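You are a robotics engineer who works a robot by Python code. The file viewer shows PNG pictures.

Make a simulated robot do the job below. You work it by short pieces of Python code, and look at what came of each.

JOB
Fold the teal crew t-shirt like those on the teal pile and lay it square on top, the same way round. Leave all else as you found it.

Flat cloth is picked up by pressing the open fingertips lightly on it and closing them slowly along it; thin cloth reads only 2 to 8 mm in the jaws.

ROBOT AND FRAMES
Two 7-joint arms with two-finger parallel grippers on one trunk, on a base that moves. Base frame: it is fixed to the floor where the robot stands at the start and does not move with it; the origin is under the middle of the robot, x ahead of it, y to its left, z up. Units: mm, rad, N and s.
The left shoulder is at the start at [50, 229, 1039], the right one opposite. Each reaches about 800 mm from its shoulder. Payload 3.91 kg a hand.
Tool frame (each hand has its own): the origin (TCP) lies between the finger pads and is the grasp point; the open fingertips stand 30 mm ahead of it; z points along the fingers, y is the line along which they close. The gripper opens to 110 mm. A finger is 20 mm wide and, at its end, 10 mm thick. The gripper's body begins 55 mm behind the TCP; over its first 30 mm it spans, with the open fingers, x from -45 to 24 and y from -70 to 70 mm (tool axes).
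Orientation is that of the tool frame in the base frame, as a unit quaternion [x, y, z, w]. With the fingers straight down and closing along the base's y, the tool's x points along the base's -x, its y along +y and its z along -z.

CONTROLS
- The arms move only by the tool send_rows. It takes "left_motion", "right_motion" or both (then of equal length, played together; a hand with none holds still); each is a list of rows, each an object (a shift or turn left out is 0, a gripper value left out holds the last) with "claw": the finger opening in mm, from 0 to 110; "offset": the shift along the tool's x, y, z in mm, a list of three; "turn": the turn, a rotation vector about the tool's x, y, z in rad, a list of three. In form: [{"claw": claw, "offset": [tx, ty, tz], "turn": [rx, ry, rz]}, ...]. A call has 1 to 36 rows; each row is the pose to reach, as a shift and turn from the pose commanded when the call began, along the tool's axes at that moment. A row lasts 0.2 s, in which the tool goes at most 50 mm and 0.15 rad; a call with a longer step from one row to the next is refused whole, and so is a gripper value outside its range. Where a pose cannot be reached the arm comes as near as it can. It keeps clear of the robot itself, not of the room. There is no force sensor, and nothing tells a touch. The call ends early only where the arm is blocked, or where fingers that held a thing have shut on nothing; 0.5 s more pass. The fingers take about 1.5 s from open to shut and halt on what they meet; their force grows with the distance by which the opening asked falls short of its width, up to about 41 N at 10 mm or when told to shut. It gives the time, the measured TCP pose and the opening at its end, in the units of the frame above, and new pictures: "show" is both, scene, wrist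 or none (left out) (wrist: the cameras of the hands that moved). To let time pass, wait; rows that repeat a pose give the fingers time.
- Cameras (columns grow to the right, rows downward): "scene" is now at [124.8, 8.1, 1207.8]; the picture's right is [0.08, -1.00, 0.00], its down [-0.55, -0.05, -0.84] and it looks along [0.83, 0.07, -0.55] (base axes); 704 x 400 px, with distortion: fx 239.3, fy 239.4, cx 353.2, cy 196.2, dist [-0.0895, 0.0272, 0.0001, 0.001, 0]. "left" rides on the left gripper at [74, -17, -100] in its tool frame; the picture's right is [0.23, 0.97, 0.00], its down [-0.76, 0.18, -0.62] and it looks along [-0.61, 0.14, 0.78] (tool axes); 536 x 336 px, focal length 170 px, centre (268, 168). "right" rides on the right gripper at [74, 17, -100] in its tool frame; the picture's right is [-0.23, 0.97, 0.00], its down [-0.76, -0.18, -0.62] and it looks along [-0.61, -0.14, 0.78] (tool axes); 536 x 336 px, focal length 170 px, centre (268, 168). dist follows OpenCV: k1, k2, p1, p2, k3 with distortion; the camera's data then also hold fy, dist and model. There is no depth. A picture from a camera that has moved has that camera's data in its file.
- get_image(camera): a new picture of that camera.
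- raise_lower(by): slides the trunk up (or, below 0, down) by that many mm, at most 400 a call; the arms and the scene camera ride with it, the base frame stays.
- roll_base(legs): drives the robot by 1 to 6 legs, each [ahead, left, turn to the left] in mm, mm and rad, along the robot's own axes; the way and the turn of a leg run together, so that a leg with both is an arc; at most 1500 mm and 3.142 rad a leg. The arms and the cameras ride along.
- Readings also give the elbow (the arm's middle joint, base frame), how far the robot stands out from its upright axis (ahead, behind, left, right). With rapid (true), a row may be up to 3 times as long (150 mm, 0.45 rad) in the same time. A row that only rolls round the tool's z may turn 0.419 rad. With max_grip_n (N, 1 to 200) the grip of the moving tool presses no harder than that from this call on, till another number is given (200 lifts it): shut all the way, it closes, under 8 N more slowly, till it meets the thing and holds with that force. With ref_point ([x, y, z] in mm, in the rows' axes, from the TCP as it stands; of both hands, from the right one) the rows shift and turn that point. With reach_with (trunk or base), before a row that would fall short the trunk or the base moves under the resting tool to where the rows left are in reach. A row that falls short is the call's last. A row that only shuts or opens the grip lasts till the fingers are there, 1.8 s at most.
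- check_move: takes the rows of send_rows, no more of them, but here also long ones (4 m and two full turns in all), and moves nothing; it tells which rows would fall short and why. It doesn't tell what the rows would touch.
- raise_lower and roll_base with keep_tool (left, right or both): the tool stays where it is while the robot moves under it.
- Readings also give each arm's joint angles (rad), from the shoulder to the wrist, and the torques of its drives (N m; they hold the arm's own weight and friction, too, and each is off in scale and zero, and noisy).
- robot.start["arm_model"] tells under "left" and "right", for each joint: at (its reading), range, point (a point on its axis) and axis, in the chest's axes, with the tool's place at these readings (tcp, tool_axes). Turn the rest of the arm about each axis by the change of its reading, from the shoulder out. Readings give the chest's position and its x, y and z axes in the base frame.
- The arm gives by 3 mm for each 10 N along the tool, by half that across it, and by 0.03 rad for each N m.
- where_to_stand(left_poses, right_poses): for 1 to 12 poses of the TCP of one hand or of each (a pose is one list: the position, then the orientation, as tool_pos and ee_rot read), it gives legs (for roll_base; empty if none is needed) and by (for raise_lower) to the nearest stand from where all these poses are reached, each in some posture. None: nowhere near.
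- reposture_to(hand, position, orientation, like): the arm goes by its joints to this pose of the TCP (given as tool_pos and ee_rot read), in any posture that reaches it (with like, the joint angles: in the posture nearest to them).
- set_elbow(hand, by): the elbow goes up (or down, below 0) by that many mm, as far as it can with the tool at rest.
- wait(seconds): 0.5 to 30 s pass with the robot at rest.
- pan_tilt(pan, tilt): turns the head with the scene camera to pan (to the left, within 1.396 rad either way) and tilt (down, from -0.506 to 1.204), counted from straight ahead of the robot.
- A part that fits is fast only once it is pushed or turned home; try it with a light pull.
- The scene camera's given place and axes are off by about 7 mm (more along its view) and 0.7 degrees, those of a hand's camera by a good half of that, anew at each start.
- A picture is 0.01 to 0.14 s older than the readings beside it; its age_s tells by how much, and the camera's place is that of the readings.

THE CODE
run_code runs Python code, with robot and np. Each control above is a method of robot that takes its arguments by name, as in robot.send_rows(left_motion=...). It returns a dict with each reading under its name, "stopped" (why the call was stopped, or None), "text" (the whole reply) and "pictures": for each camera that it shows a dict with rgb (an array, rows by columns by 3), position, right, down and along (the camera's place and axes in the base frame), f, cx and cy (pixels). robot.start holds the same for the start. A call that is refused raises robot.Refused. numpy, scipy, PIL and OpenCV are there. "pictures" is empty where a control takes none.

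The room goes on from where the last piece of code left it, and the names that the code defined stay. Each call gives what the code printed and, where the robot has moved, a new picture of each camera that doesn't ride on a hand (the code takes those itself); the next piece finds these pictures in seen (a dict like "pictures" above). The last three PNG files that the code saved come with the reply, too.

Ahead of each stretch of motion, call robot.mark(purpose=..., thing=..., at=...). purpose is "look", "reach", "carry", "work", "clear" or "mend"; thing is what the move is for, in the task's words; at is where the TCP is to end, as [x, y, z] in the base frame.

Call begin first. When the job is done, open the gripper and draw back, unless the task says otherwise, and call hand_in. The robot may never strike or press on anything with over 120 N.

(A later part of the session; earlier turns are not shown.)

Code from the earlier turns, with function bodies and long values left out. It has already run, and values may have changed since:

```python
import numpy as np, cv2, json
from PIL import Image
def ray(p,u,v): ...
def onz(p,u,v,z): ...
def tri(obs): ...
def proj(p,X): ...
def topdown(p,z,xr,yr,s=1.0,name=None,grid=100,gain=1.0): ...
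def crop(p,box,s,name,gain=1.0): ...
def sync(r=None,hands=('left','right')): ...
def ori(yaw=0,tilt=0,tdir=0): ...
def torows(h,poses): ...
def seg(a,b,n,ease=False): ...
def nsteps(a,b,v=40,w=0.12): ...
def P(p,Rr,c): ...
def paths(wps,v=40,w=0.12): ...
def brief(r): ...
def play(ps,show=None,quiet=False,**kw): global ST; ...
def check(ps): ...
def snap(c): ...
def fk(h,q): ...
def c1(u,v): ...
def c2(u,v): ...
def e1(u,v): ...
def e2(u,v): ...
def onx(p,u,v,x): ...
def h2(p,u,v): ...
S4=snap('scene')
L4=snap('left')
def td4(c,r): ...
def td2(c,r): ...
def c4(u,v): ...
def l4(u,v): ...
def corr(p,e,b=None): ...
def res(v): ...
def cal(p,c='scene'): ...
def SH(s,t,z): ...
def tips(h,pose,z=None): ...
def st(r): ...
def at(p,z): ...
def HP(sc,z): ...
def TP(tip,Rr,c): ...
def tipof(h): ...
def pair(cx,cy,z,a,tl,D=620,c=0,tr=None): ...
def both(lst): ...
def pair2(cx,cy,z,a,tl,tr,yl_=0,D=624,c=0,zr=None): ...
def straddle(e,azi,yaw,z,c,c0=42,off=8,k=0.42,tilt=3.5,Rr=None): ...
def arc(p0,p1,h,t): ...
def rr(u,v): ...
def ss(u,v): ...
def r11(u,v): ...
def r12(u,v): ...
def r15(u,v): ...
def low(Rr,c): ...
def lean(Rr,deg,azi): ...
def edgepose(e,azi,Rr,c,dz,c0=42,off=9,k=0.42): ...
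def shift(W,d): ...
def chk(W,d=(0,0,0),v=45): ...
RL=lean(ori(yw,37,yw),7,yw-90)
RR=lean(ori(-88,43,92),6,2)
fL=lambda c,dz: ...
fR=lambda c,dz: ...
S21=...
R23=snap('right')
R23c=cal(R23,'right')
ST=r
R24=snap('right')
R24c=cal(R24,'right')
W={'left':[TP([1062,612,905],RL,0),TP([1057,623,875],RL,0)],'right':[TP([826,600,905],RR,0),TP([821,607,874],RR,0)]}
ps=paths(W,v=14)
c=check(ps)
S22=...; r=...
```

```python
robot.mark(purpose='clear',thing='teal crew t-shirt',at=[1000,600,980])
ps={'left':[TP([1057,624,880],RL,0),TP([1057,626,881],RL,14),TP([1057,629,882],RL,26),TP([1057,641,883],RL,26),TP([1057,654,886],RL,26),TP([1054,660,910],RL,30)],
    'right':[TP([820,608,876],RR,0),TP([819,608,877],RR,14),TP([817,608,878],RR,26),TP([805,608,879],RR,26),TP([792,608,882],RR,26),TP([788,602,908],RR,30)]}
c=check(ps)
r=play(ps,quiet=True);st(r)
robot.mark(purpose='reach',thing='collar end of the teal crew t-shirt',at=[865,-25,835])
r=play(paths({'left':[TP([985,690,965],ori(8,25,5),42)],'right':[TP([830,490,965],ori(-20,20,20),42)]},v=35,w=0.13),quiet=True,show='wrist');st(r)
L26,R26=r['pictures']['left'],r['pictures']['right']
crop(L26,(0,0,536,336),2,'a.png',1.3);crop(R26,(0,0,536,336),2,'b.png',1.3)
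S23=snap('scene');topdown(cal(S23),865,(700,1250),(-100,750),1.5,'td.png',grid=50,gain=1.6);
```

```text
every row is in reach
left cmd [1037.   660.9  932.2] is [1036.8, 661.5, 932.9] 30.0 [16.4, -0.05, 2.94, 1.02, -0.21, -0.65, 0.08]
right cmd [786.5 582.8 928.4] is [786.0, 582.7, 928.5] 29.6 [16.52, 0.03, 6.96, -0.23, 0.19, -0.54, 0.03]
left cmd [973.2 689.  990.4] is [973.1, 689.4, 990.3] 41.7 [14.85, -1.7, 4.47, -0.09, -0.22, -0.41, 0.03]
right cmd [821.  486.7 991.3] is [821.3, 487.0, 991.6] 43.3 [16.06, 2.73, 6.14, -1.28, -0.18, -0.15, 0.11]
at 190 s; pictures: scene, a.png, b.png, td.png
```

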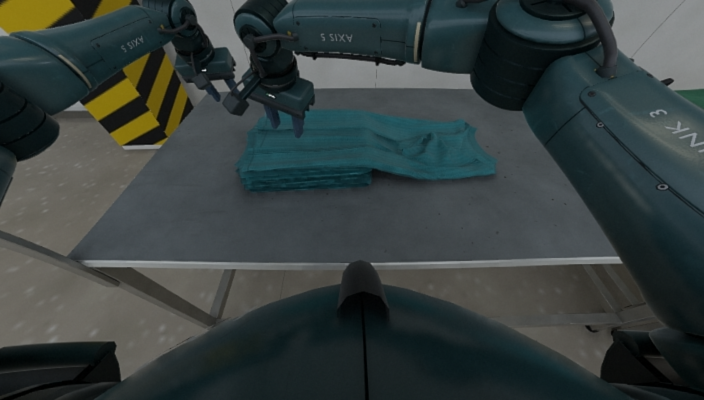

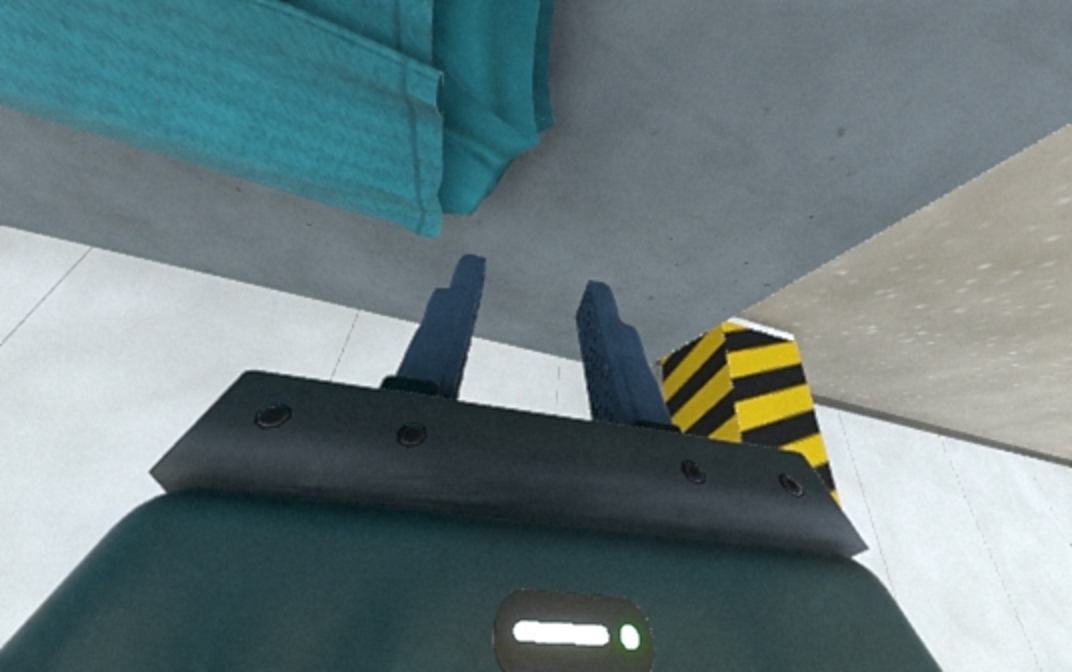

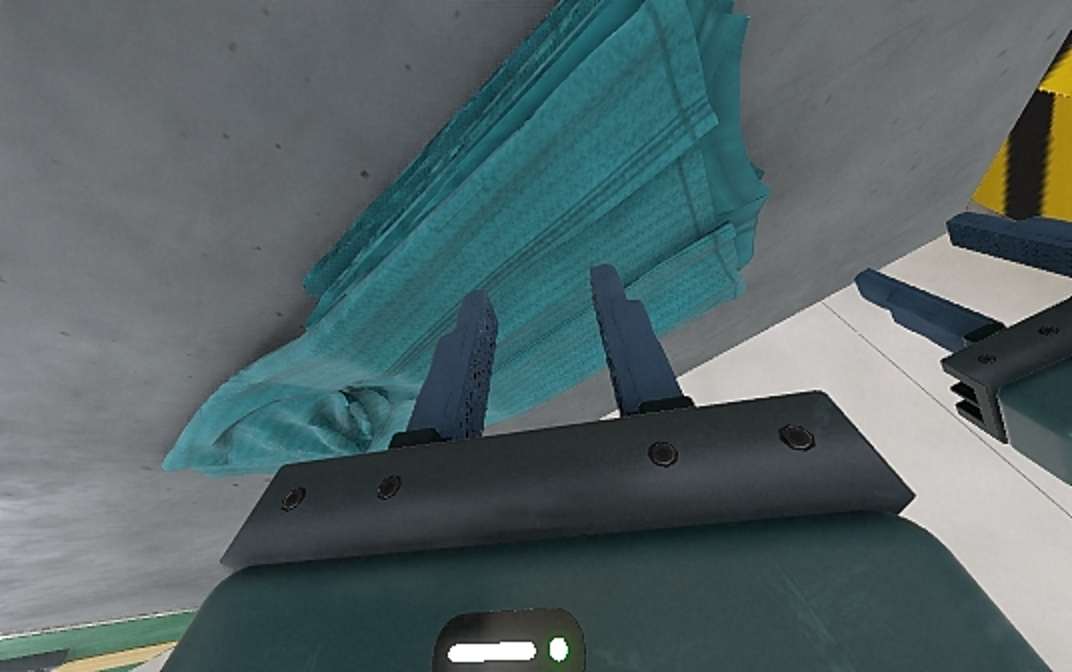

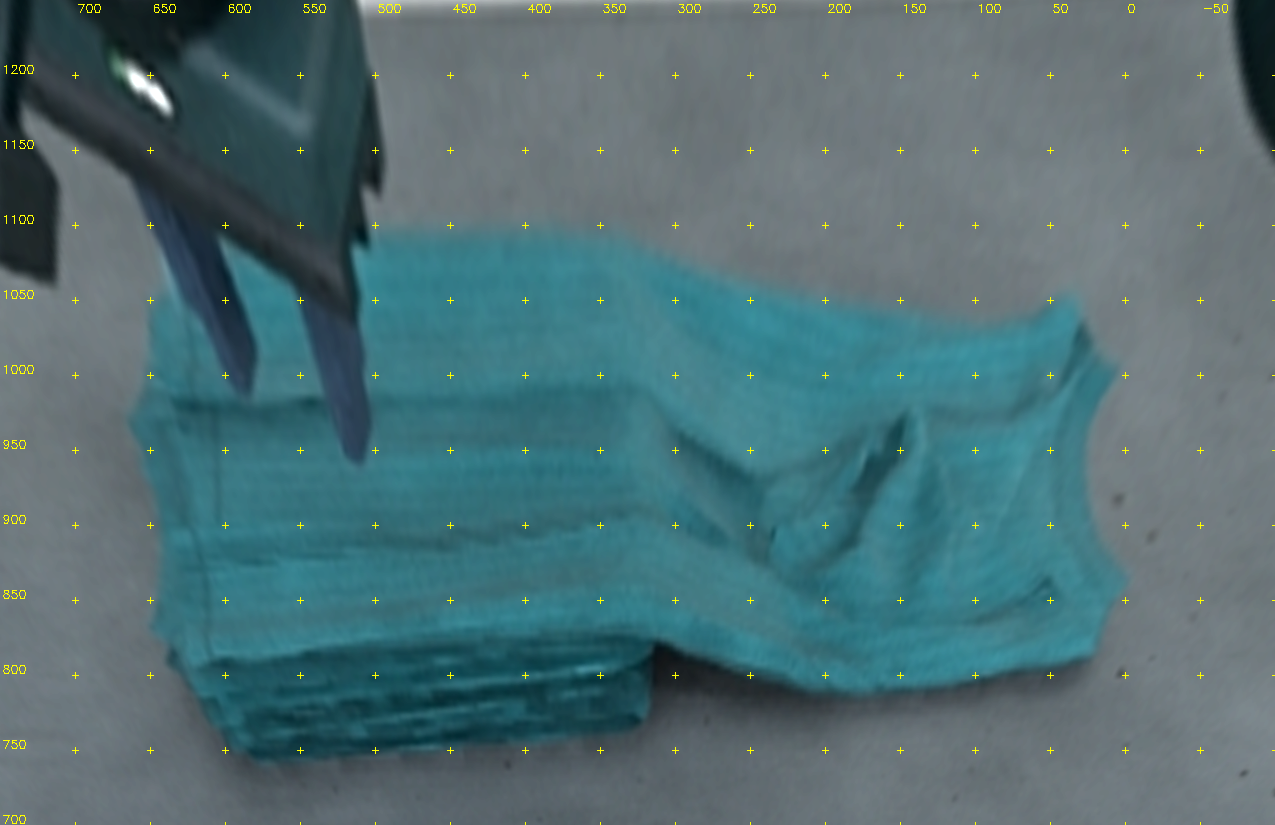

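```python
topdown(cal(S23),812,(780,1200),(-120,380),2.6,'td.png',grid=50,gain=1.7)
print(ST['robot x, y, heading'],ST['left_joint angles'],ST['right_joint angles'])
```

```text
[300.1, 339.4, 0.026] [1.717, 0.609, -1.611, 0.894, -1.655, 1.269, -2.735] [1.861, -0.155, -1.726, 1.082, -1.504, 1.319, -1.51]
at 190 s; pictures: td.png
```

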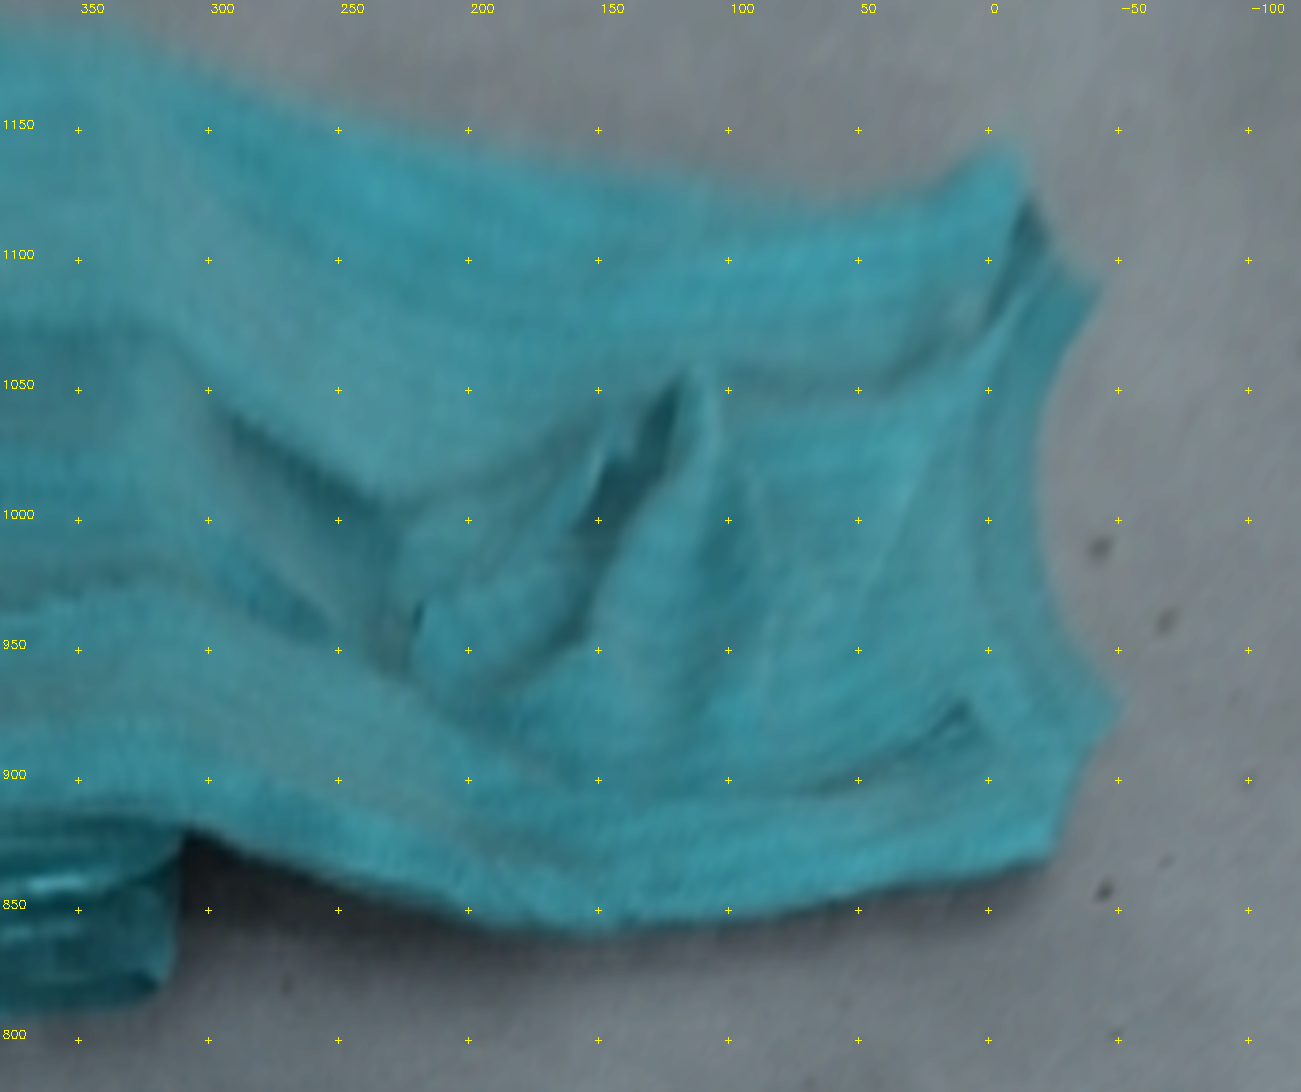

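```python
b0=np.array(ST['robot x, y, heading'][:2]+[0.])
eL=(1102,-22);eR=(886,-29)
for yb,tf,tr,trd,tl,yw in[(-215,18,42,85,38,4),(-215,18,36,85,38,4),(-200,16,40,80,39,0),(-230,22,42,85,38,0),(-215,18,42,75,40,0)]:
    d=b0-np.array([325,yb,0])
    R1=lean(ori(0,tf,0),7,90);R2=ori(0,tr,trd);RL2=lean(ori(yw,tl,yw),7,yw+90)
    lw=TP([1000,170,940],ori(6,25,5),42)
    W={'left':[lw,lw,lw,TP([1040,90,900],RL2,42),edgepose(eL,yw+90,RL2,42,35),edgepose(eL,yw+90,RL2,42,-2),edgepose(eL,yw+90,RL2,0,-2),TP([1100,40,900],RL2,0),TP([1092,60,930],RL2,0)],
       'right':[edgepose(eR,90,R1,42,40),edgepose(eR,90,R1,42,-2),edgepose(eR,90,R1,0,-2),TP([886,-6,822],R2,0),TP([886,-6,822],R2,0),TP([886,-6,822],R2,0),TP([886,-6,822],R2,0),TP([880,35,900],R2,0),TP([872,52,930],R2,0)]}
    print(yb,tf,tr,trd,tl,yw,chk(W,d))
```

```text
-215 18 42 85 38 4 left hand would fall short: row 14 (row 14: the arm is stretched; short by 7.0 mm and 0.0 rad; another posture of the arm reaches the last pose; with reach_with the robot looks for a place from which the rows are in reach)
right hand would fall short: row 5 (row 5: joint 2 at its end (1 is at the shoulder); short by 15.0 mm and 0.0 rad; another posture of the arm reaches the last pose; with reach_with the robot looks for a place from which the rows are in reach)
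-215 18 36 85 38 4 left hand would fall short: row 14, 15 (row 14: the arm is stretched; short by 7.0 mm and 0.0 rad; another posture of the arm reaches the last pose; with reach_with the robot looks for a place from which the rows are in reach)
right hand would fall short: row 5 (row 5: joint 2 at its end (1 is at the shoulder); short by 15.0 mm and 0.0 rad; another posture of the arm reaches the last pose; with reach_with the robot looks for a place from which the rows are in reach)
-200 16 40 80 39 0 right hand would fall short: row 5 (row 5: joint 2 at its end (1 is at the shoulder); short by 5.0 mm and 0.0 rad; another posture of the arm reaches the last pose; with reach_with the robot looks for a place from which the rows are in reach)
-230 22 42 85 38 0 right hand would fall short: row 3, 4, 5, 6 (row 3: joint 2 at its end (1 is at the shoulder); short by 7.0 mm and 0.017 rad; another posture of the arm reaches the last pose; with reach_with the robot looks for a place from which the rows are in reach)
-215 18 42 75 40 0 right hand would fall short: row 5 (row 5: joint 2 at its end (1 is at the shoulder); short by 15.0 mm and 0.0 rad; another posture of the arm reaches the last pose; with reach_with the robot looks for a place from which the rows are in reach)
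at 190 s; pictures: scene
```

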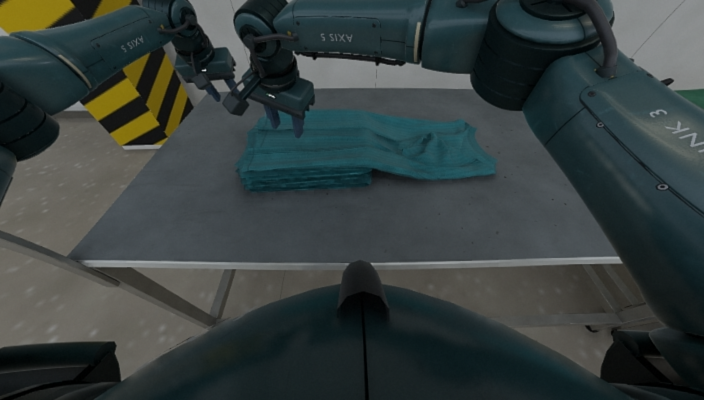

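```python
ok=None
for yb,tf,tr,trd,tl,yw in[(-190,20,40,80,40,0),(-185,18,40,80,40,-3),(-195,22,40,80,40,0)]:
    d=b0-np.array([323,yb,0])
    R1=lean(ori(0,tf,0),7,90);R2=ori(0,tr,trd);RL2=lean(ori(yw,tl,yw),7,yw+90)
    lw=TP([1000,170,940],ori(6,25,5),42)
    W={'left':[lw,lw,lw,TP([1040,90,900],RL2,42),edgepose(eL,yw+90,RL2,42,35),edgepose(eL,yw+90,RL2,42,-2),edgepose(eL,yw+90,RL2,0,-2),TP([1100,40,900],RL2,0),TP([1092,60,930],RL2,0)],
       'right':[edgepose(eR,90,R1,42,40),edgepose(eR,90,R1,42,-2),edgepose(eR,90,R1,0,-2),TP([886,-6,822],R2,0),TP([886,-6,822],R2,0),TP([886,-6,822],R2,0),TP([886,-6,822],R2,0),TP([880,35,900],R2,0),TP([872,52,930],R2,0)]}
    t=chk(W,d);print(yb,tf,tr,trd,tl,yw,t)
    if 'every row' in t: ok=yb;break
if ok is not None:
    x0,y0,h0=ST['robot x, y, heading'];dx,dy=322-x0,ok-y0
    r=robot.roll_base(legs=[[dx*np.cos(h0)+dy*np.sin(h0),-dx*np.sin(h0)+dy*np.cos(h0),0]]);ST=r;sync(r);brief(r)
    L27=snap('left');R27=snap('right')
    crop(L27,(0,0,536,336),2,'a.png',1.3);crop(R27,(0,0,536,336),2,'b.png',1.3)
    topdown(cal(R27,'right'),810,(800,1180),(-150,150),3,'c.png',grid=50,gain=1.4);
```

```text
-190 20 40 80 40 0 every row is in reach
stopped None
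time_s 195.0
left_tool_pos [997.4, 162.6, 990.5]
left_ee_rot [-0.067, 0.974, 0.004, 0.217]
left_opening 41.7
left_joint angles [1.717, 0.611, -1.611, 0.895, -1.655, 1.269, -2.733]
left_elbow [623.9, 212.0, 1129.0]
right_tool_pos [845.9, -39.3, 991.6]
right_ee_rot [0.172, 0.97, 0.087, 0.151]
right_opening 43.3
right_joint angles [1.861, -0.155, -1.726, 1.082, -1.504, 1.319, -1.51]
right_elbow [669.0, -339.0, 1174.1]
robot x, y, heading [321.3, -189.6, 0.028]
chest position [323.1, -188.2, 1090.5]
stands out [710.0, 300.0, 450.0, 300.0]
at 195 s; pictures: scene, a.png, b.png, c.png
```

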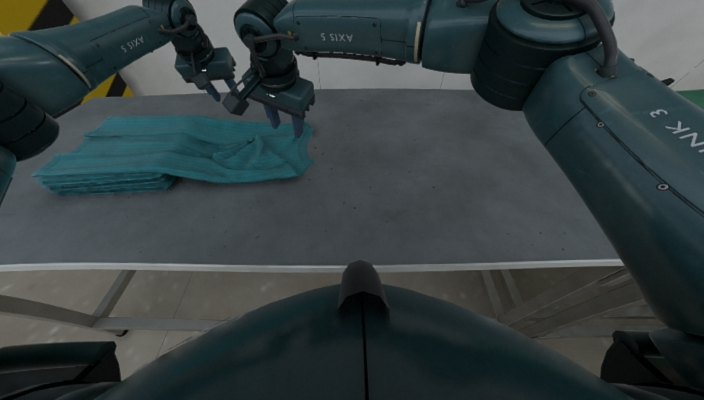

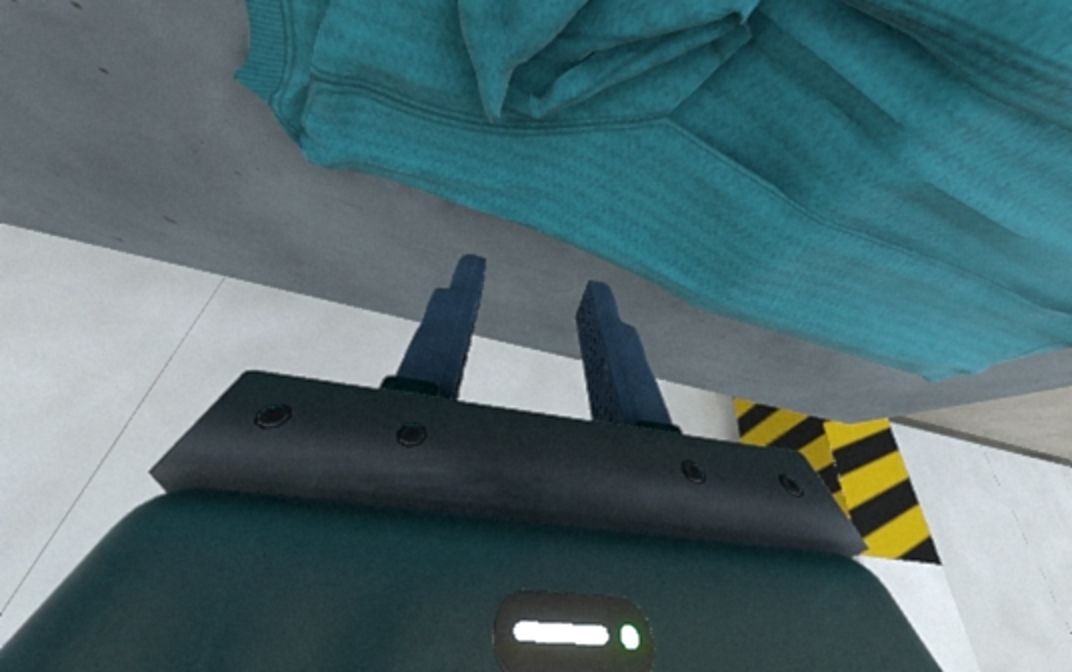

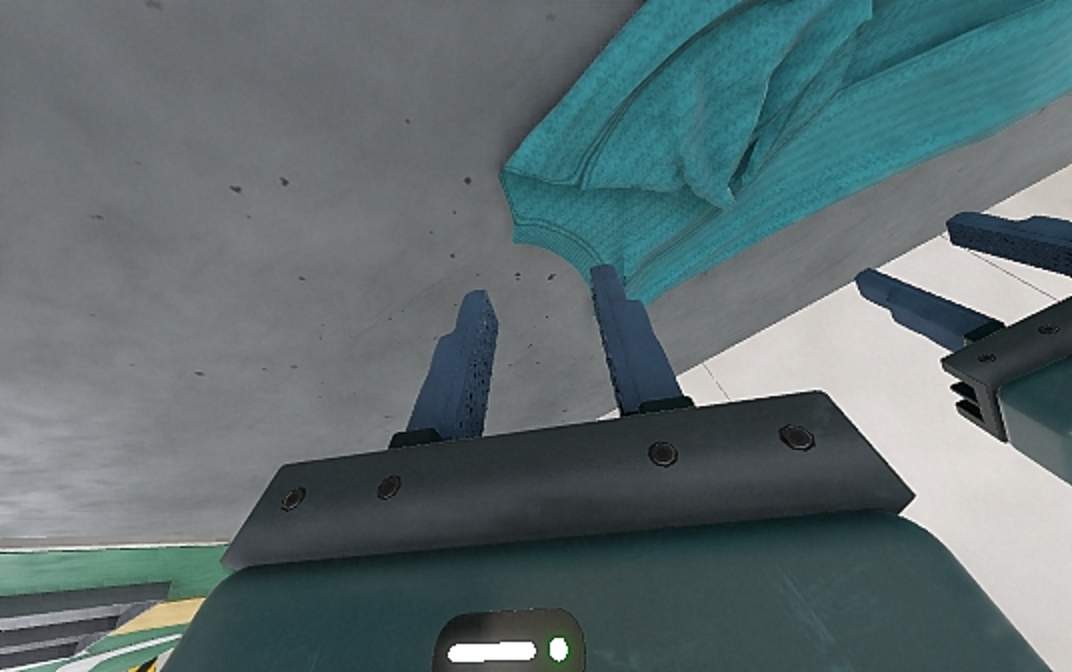

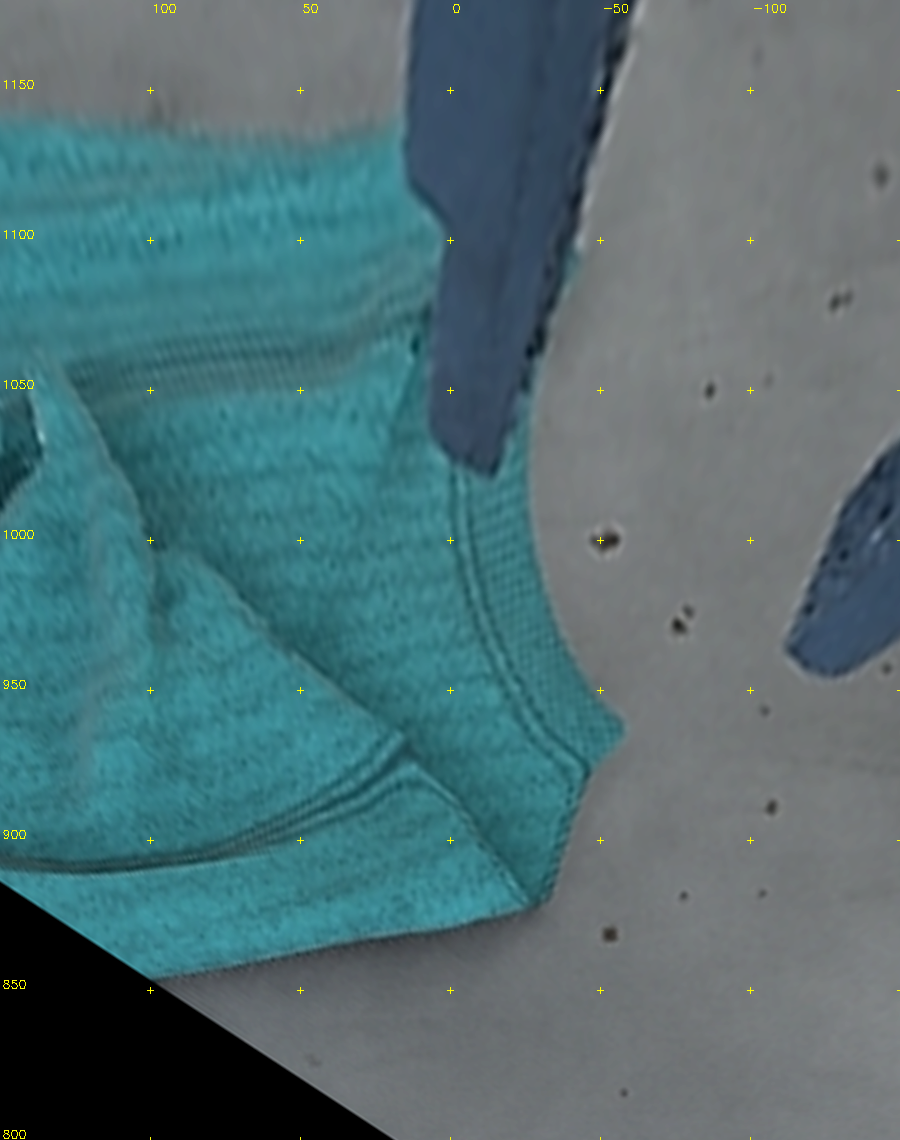

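```python
S24=snap('scene')
print(tri([h2(cal(R27,'right'),503,172),(cal(S24),302,174.5)]), tri([h2(cal(L27,'left'),236,76),(cal(S23),*proj(cal(S23),np.array([1087,-42,812.])))]))
topdown(cal(L27,'left'),812,(1000,1180),(-100,120),4,'b.png',grid=50,gain=1.4)
eR=(888,-34)
R1=lean(ori(0,20,0),6,90)
fR=lambda c,dz: edgepose(eR,90,R1,c,dz,off=10)
ps=paths({'right':[fR(42,55),fR(42,14)]},v=28,w=0.1);c=check(ps)
if 'every row' in c['text']:
    r=play(ps,quiet=True,show='wrist');st(r)
    p=r['pictures']['right']
    im=cv2.resize(np.clip(p['rgb']*1.4,0,255).astype(np.uint8),None,fx=4,fy=4,interpolation=cv2.INTER_CUBIC)
    for q in tips('right',fR(42,0)): cv2.polylines(im,[((proj(cal(p,'right'),q)+.5)*4).astype(np.int32)],True,(255,0,0),1)
    Image.fromarray(im[160:900,500:1650]).save('a.png')
```

```text
(array([885.27115987, -29.85034051, 802.96128546]), [1.1, 1.1]) (array([1085.12817803,  -40.39580269,  813.042427  ]), [0.5, 0.5])
every row is in reach
left cmd [997.4 162.6 990.5] is [997.3, 162.6, 990.6] 41.7 [14.87, -1.5, 4.31, 0.2, -0.14, -0.45, 0.03]
right cmd [877.7 -26.9 851.5] is [878.1, -26.9, 851.1] 43.3 [15.86, -0.29, 4.52, -1.49, -0.34, -0.18, 0.07]
at 197 s; pictures: scene, b.png, a.png
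```

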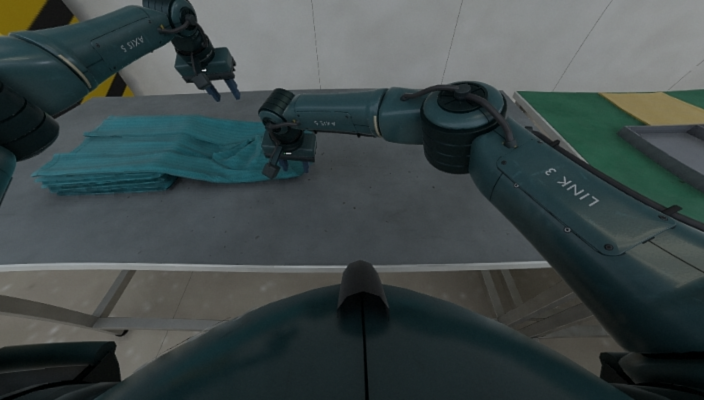

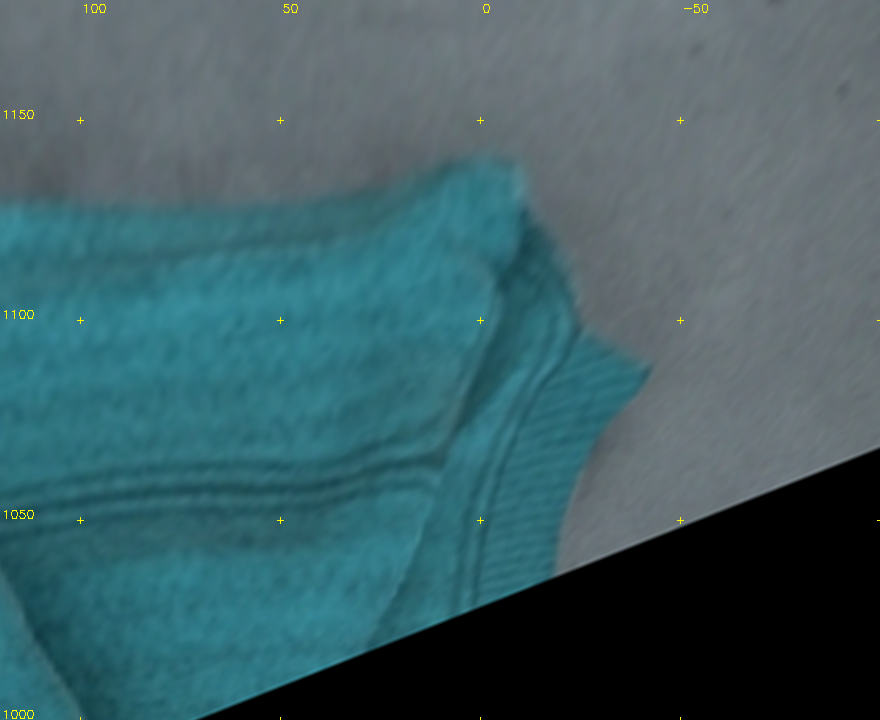

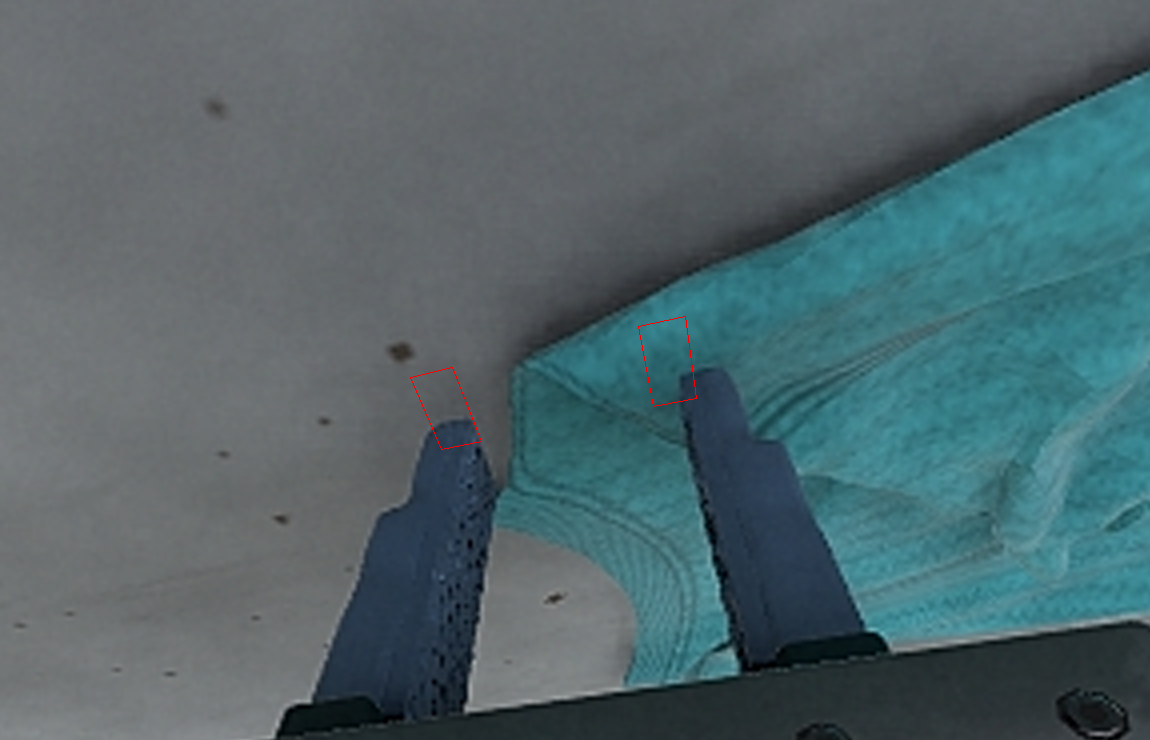

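```python
eR=(891,-33)
r=play({'right':[fR(42,4),fR(42,-2)]},quiet=True);st(r)
cl=[37,33,29,25,21,17,13,8,0,0]
r=play({'right':[fR(c,-1) for c in cl]},quiet=True,show='wrist');st(r)
crop(r['pictures']['right'],(170,50,400,200),5,'a.png',1.4)
print(tipof('right'))
```

```text
left cmd [997.4 162.6 990.5] is [997.1, 162.6, 990.8] 41.7 [14.81, -1.09, 4.01, 0.5, -0.22, -0.46, 0.02]
right cmd [880.7 -25.9 835.5] is [880.7, -26.3, 837.1] 42.9 [14.45, -0.18, 3.76, -0.82, -0.15, -0.05, 0.07]
left cmd [997.4 162.6 990.5] is [997.0, 162.3, 990.9] 41.7 [15.28, -0.85, 4.48, 0.32, -0.18, -0.44, -0.03]
right cmd [880.7 -11.7 834.5] is [881.7, -13.2, 837.3] 2.7 [12.26, -1.66, 3.21, -0.08, 0.49, -0.15, 0.13]
[890.31595971  -8.91644925 808.37116463]
at 200 s; pictures: scene, a.png
```

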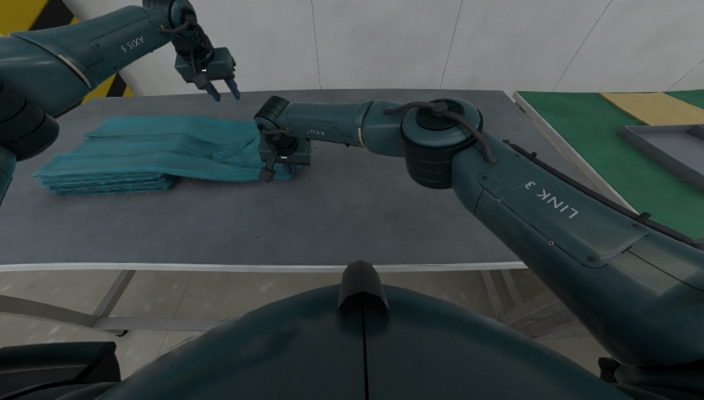

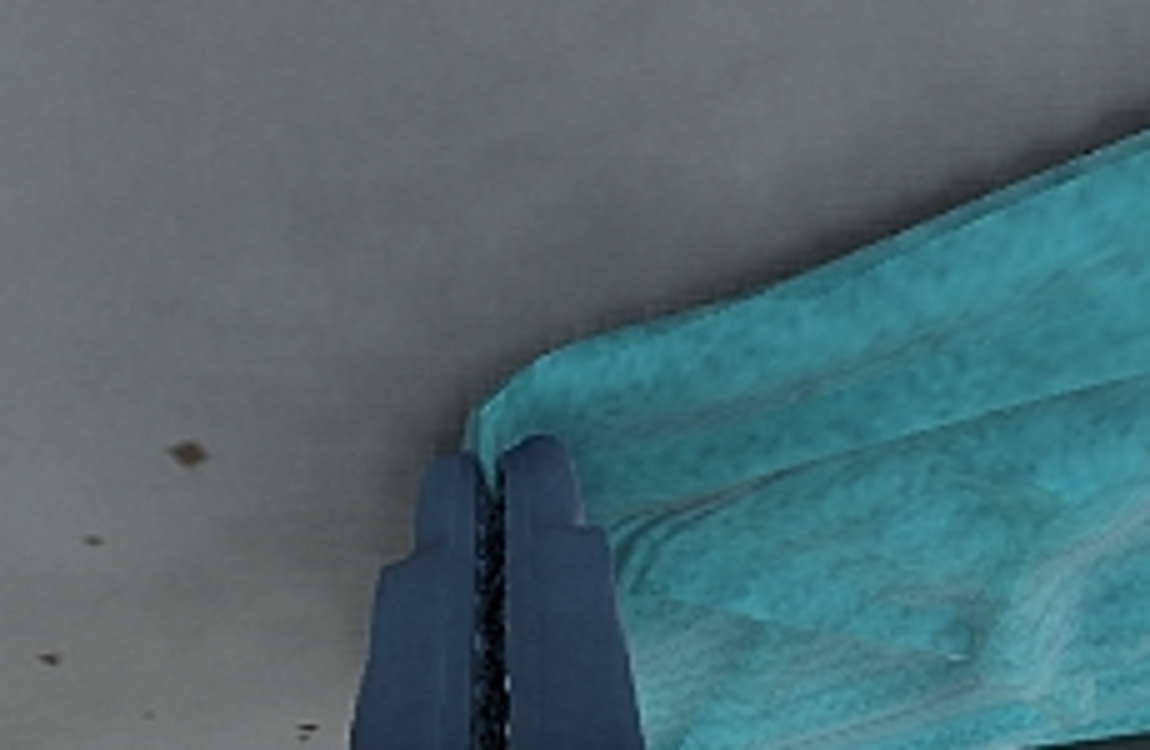

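```python
eL=(1105,-22)
R2=ori(0,40,80);RL2=lean(ori(0,40,0),6,90)
fL=lambda c,dz: edgepose(eL,90,RL2,c,dz,c0=50,off=14)
W={'left':[TP([1010,150,945],ori(6,28,8),50),TP([1050,70,900],RL2,50),fL(50,50),fL(50,24)],
   'right':[TP([890,-8,820],ori(0,26,50),0),TP([890,-8,826],R2,0),TP([890,-8,826],R2,0),TP([890,-8,826],R2,0)]}
ps=paths(W,v=30,w=0.1)
Wc={h:W[h]+[] for h in W};Wc['left']+=[fL(50,-1),fL(0,-1)];Wc['right']+=[W['right'][-1]]*2
t=chk(Wc);print(t)
if 'every row' in t:
    r=play(ps,quiet=True,show='wrist');st(r)
    p=r['pictures']['left']
    im=cv2.resize(np.clip(p['rgb']*1.4,0,255).astype(np.uint8),None,fx=4,fy=4,interpolation=cv2.INTER_CUBIC)
    for q in tips('left',fL(50,0)): cv2.polylines(im,[((proj(cal(p,'left'),q)+.5)*4).astype(np.int32)],True,(255,0,0),1)
    Image.fromarray(im[100:840,500:1650]).save('a.png')
```

```text
every row is in reach
left cmd [1085.7  -10.4  859.5] is [1085.3, -9.6, 858.9] 49.9 [17.89, -0.67, 1.32, 0.42, -0.31, -0.52, 0.05]
right cmd [886.9 -25.7 847.4] is [887.2, -26.4, 847.0] 2.7 [17.18, -1.01, 5.91, 0.9, 0.42, -0.36, 0.09]
at 203 s; pictures: scene, a.png
```

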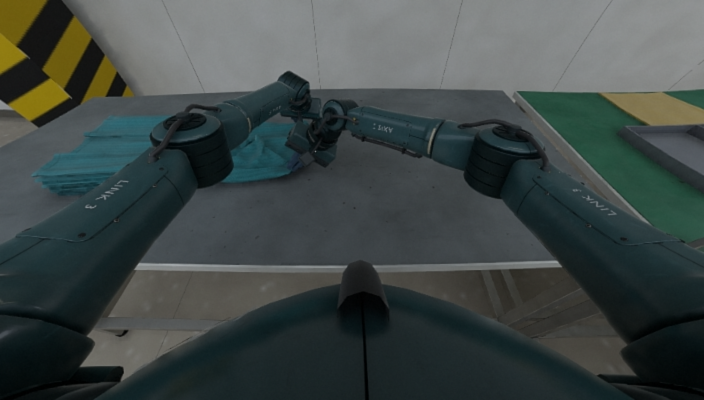

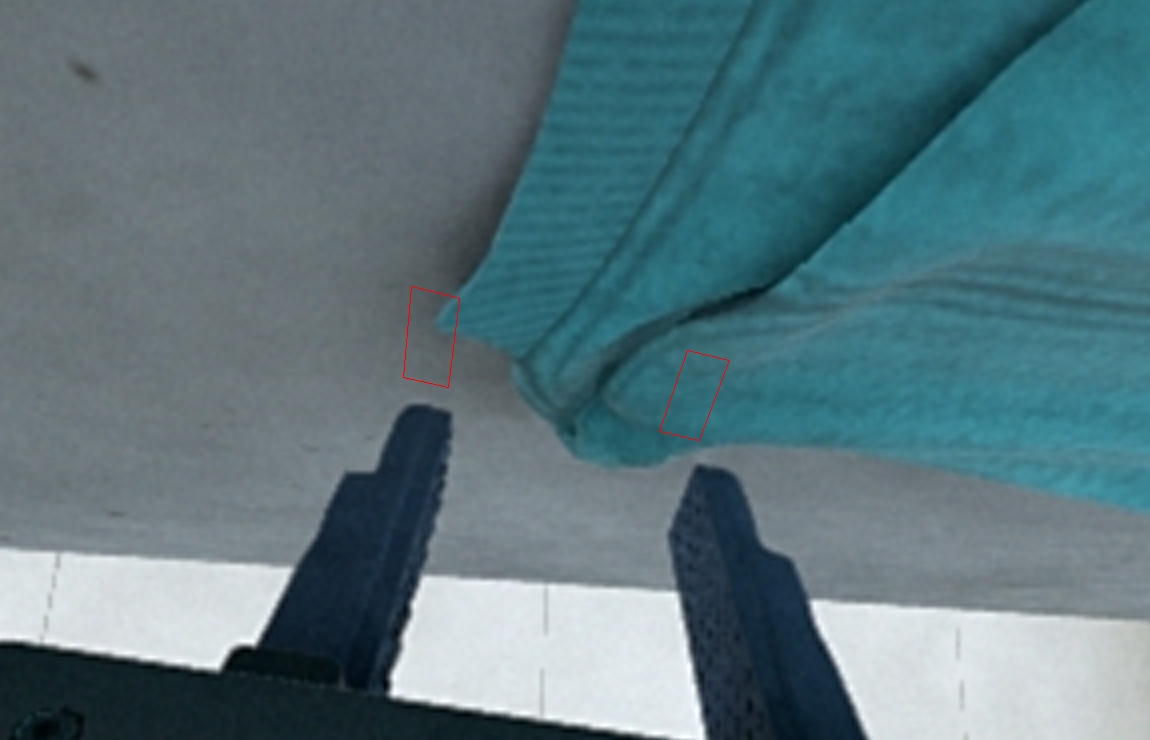

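```python
eL=(1109,-22)
cl=[45,40,35,30,25,21,17,13,8,0,0]
rows=[fL(50,14),fL(50,5),fL(50,-0.5)]+[fL(c,1.0) for c in cl]
t=robot.check_move(left_motion=torows('left',rows))['text'];print(t)
if 'every row' in t:
    r=play({'left':rows[:3]},quiet=True);st(r)
    r=play({'left':rows[3:]},quiet=True,show='wrist');st(r)
    crop(r['pictures']['left'],(150,30,400,200),5,'a.png',1.4)
    print(tipof('left'),tipof('right'))
```

```text
left hand would fall short: row 2, 3, 4, 5, 6, 7, 8, 9 (row 2: the arm is stretched; short by 8.0 mm and 0.0 rad; the last pose is in reach with the trunk moved by -50.0 mm; with reach_with the robot looks for a place from which the rows are in reach)
at 203 s; pictures: scene
```

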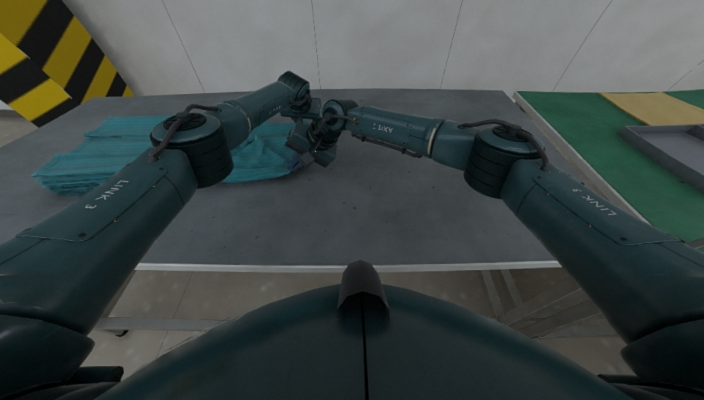

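```python
eL=(1108,-22);RL2=lean(ori(0,43,0),6,90)
rows=[fL(50,14),fL(50,5),fL(50,-0.5)]+[fL(c,1.0) for c in cl]
t=robot.check_move(left_motion=torows('left',rows))['text'];print(t)
if 'every row' in t:
    r=play({'left':rows[:3]},quiet=True);st(r)
    r=play({'left':rows[3:]},quiet=True,show='wrist');st(r)
    crop(r['pictures']['left'],(150,30,400,200),5,'a.png',1.4)
    print(tipof('left'),tipof('right'))
```

```text
every row is in reach
left cmd [1087.5  -10.3  834.3] is [1087.2, -9.9, 836.9] 49.9 [14.25, -1.27, 1.1, -0.12, -0.17, -0.5, -0.07]
right cmd [886.9 -25.7 847.4] is [886.7, -26.5, 847.5] 2.7 [17.04, -1.39, 6.36, 0.97, 0.34, -0.42, 0.11]
left cmd [1087.5    7.3  833.4] is [1088.0, 6.3, 836.8] 6.6 [12.55, 0.74, 0.9, -0.26, -0.1, 0.44, 0.04]
right cmd [886.9 -25.7 847.4] is [886.3, -26.6, 847.7] 2.7 [17.24, -1.25, 6.24, 1.02, 0.43, -0.4, 0.03]
[1106.63600328    9.48710544  812.99981142] [890.  -8. 826.]
at 211 s; pictures: scene, a.png
```

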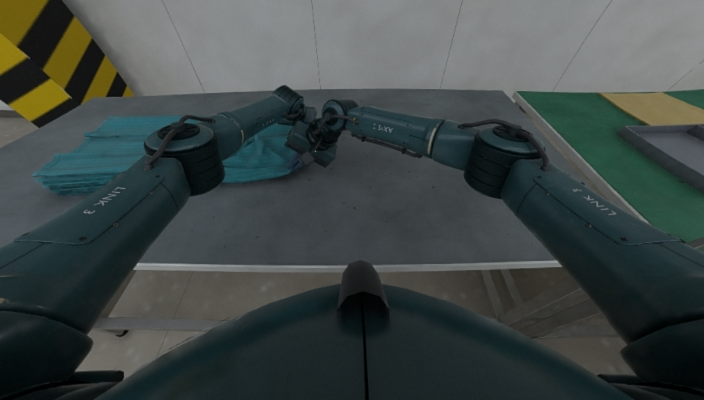

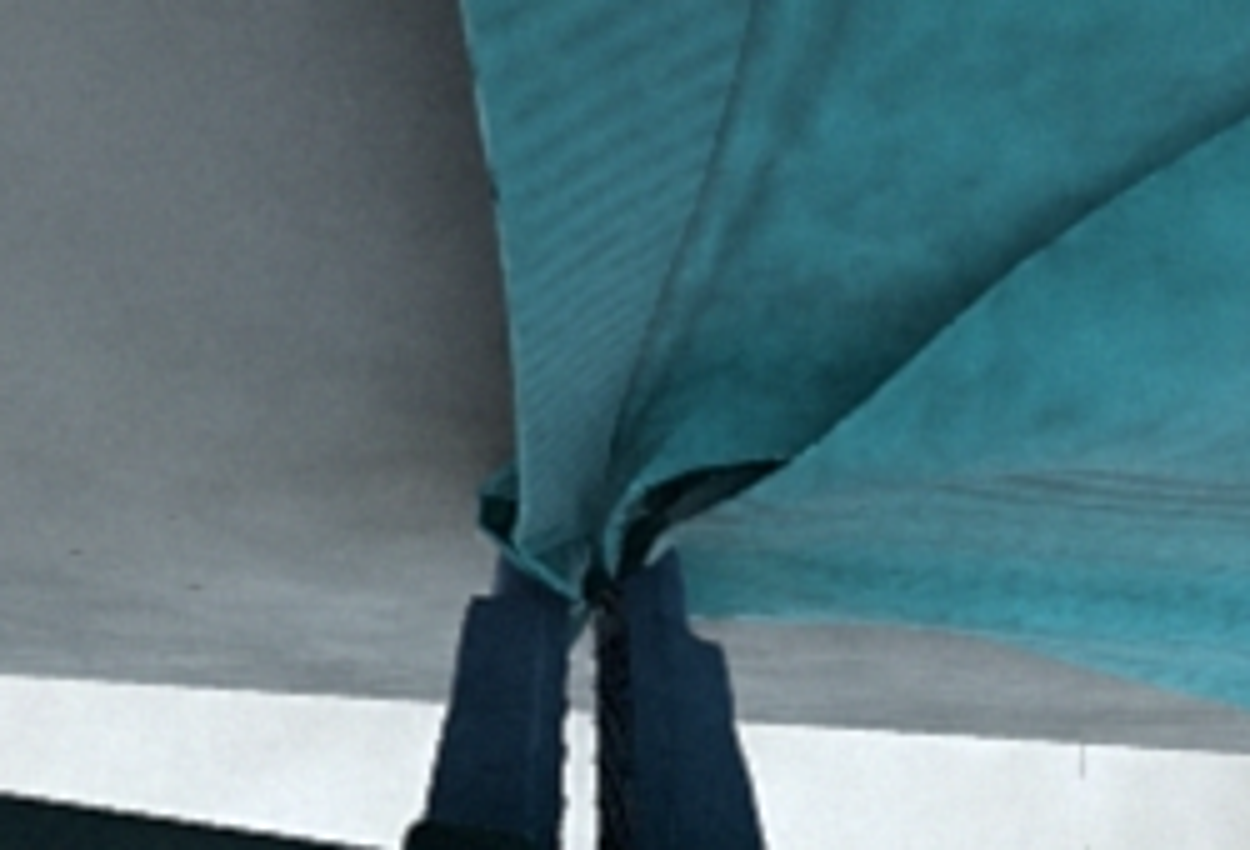

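```python
robot.mark(purpose='work',thing='teal crew t-shirt',at=[1025,615,920])
RL3=lean(ori(4,39,4),3,-86)
W={'left':[TP([1104,14,850],RL2,0),TP([1094,34,905],lean(ori(2,41,2),2,92),0),TP([1086,60,932],RL3,0)],
   'right':[TP([888,-3,850],R2,0),TP([878,18,905],R2,0),TP([870,44,932],R2,0)]}
ps=paths(W,v=20);c=check(ps)
if 'every row' in c['text']:
    r=play(ps,quiet=True,show='wrist');st(r)
    crop(r['pictures']['left'],(0,0,536,336),2,'a.png',1.3);crop(r['pictures']['right'],(0,0,536,336),2,'b.png',1.3)
```

```text
every row is in reach
left cmd [1068.3   59.9  953.7] is [1067.9, 60.5, 953.7] 3.5 [16.88, -1.0, 4.06, 0.32, -0.16, -0.73, 0.02]
right cmd [866.9  26.3 953.4] is [866.5, 26.5, 953.2] 2.7 [16.76, -0.41, 5.93, 0.31, 0.32, -0.42, 0.11]
at 214 s; pictures: scene, a.png, b.png
```

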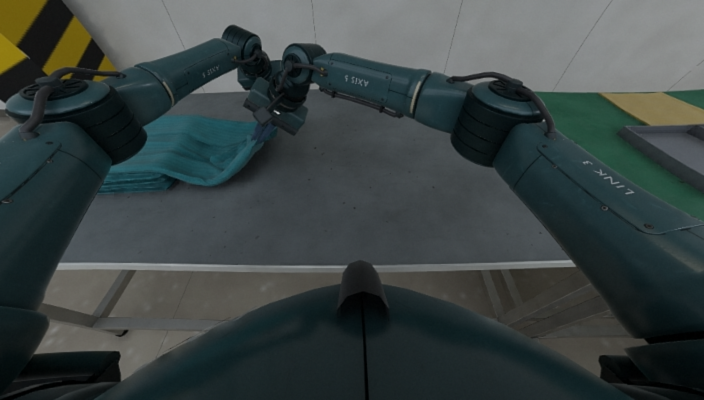

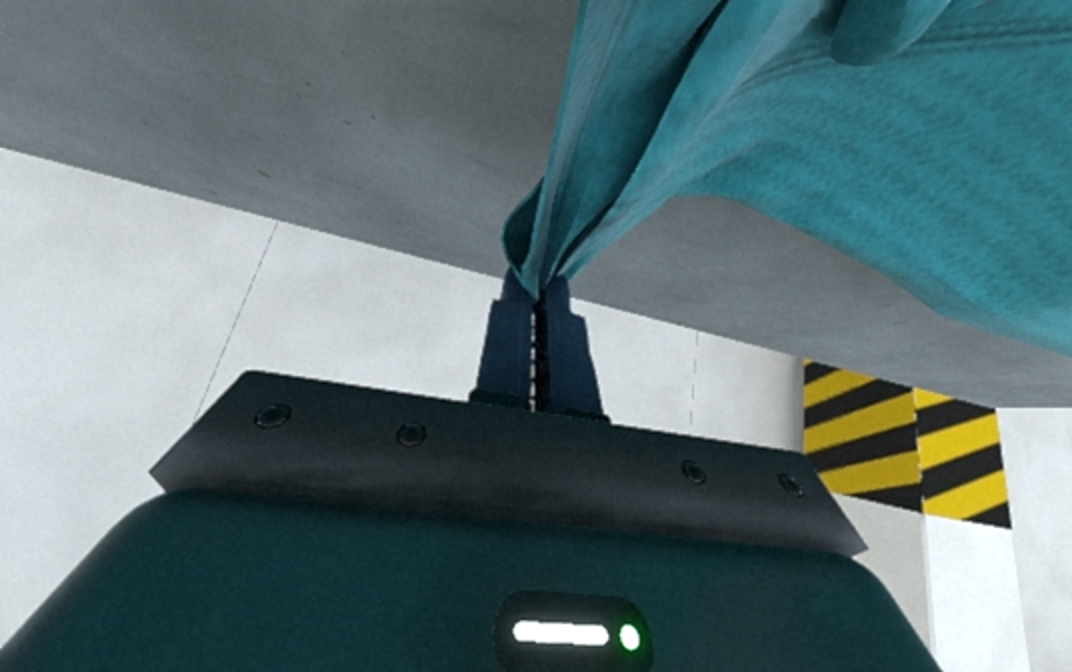

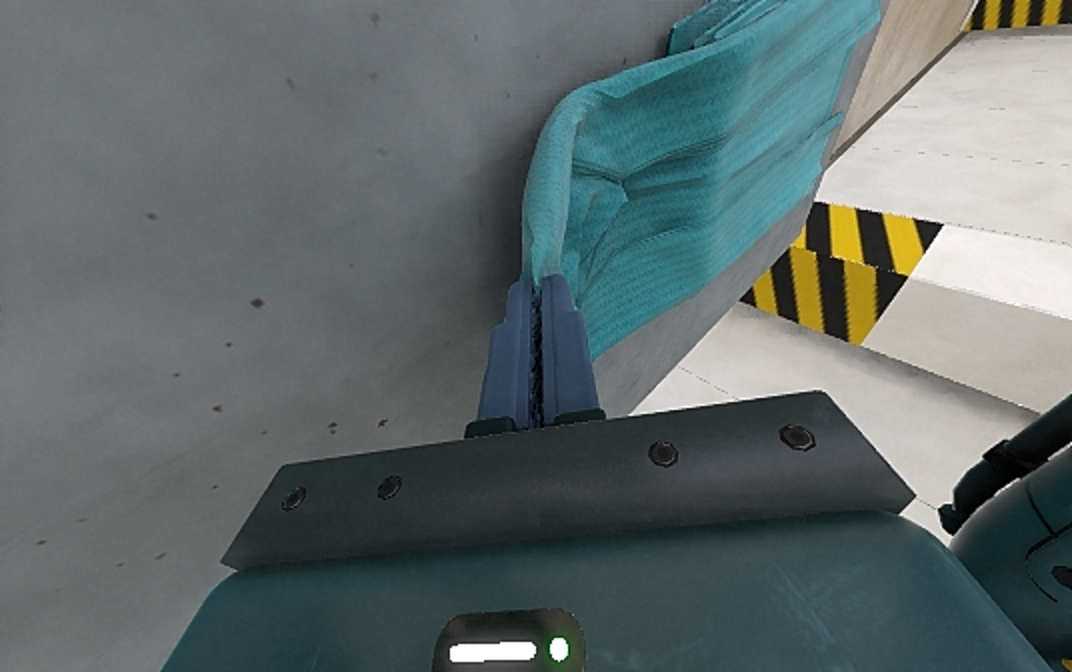

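```python
print({k:v for k,v in ST.items() if k not in ('pictures','text')})
s=snap('scene')
from PIL import Image
Image.fromarray(s['rgb']).resize((1408,800),Image.LANCZOS).save('s.png')
```

```text
{'stopped': None, 'time_s': 213.5, 'left_tool_pos': [1067.9, 60.5, 953.7], 'left_ee_rot': [-0.042, 0.941, -0.01, 0.336], 'left_opening': 3.5, 'left_joint angles': [1.602, 0.367, -1.609, 0.75, -1.815, 0.942, -2.608], 'left_joint torques': [16.88, -1.0, 4.06, 0.32, -0.16, -0.73, 0.02], 'left_elbow': [660.0, 144.1, 1098.9], 'right_tool_pos': [866.5, 26.5, 953.2], 'right_ee_rot': [0.001, 0.94, 0.337, 0.063], 'right_opening': 2.7, 'right_joint angles': [1.56, -0.126, -1.518, 0.918, -1.365, 0.946, -2.142], 'right_joint torques': [16.76, -0.41, 5.93, 0.31, 0.32, -0.42, 0.11], 'right_elbow': [683.0, -348.1, 1088.8], "left joints allow a turn about the tool's z of": [0.349, -5.76], "right joints allow a turn about the tool's z of": [5.76, -0.873], 'trunk travel left (down, up)': [-311.0, 192.0], 'robot x, y, heading': [321.4, -189.7, 0.028], 'stands out': [780.0, 300.0, 380.0, 300.0], 'chest position': [323.0, -188.0, 1090.4], 'chest axes': [[0.9995, 0.0305, 0.0], [-0.0305, 0.9995, -0.0001], [0.0, 0.0001, 1.0]], 'head pan, tilt': [0.0, 0.85]}
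at 214 s; pictures: s.png
```

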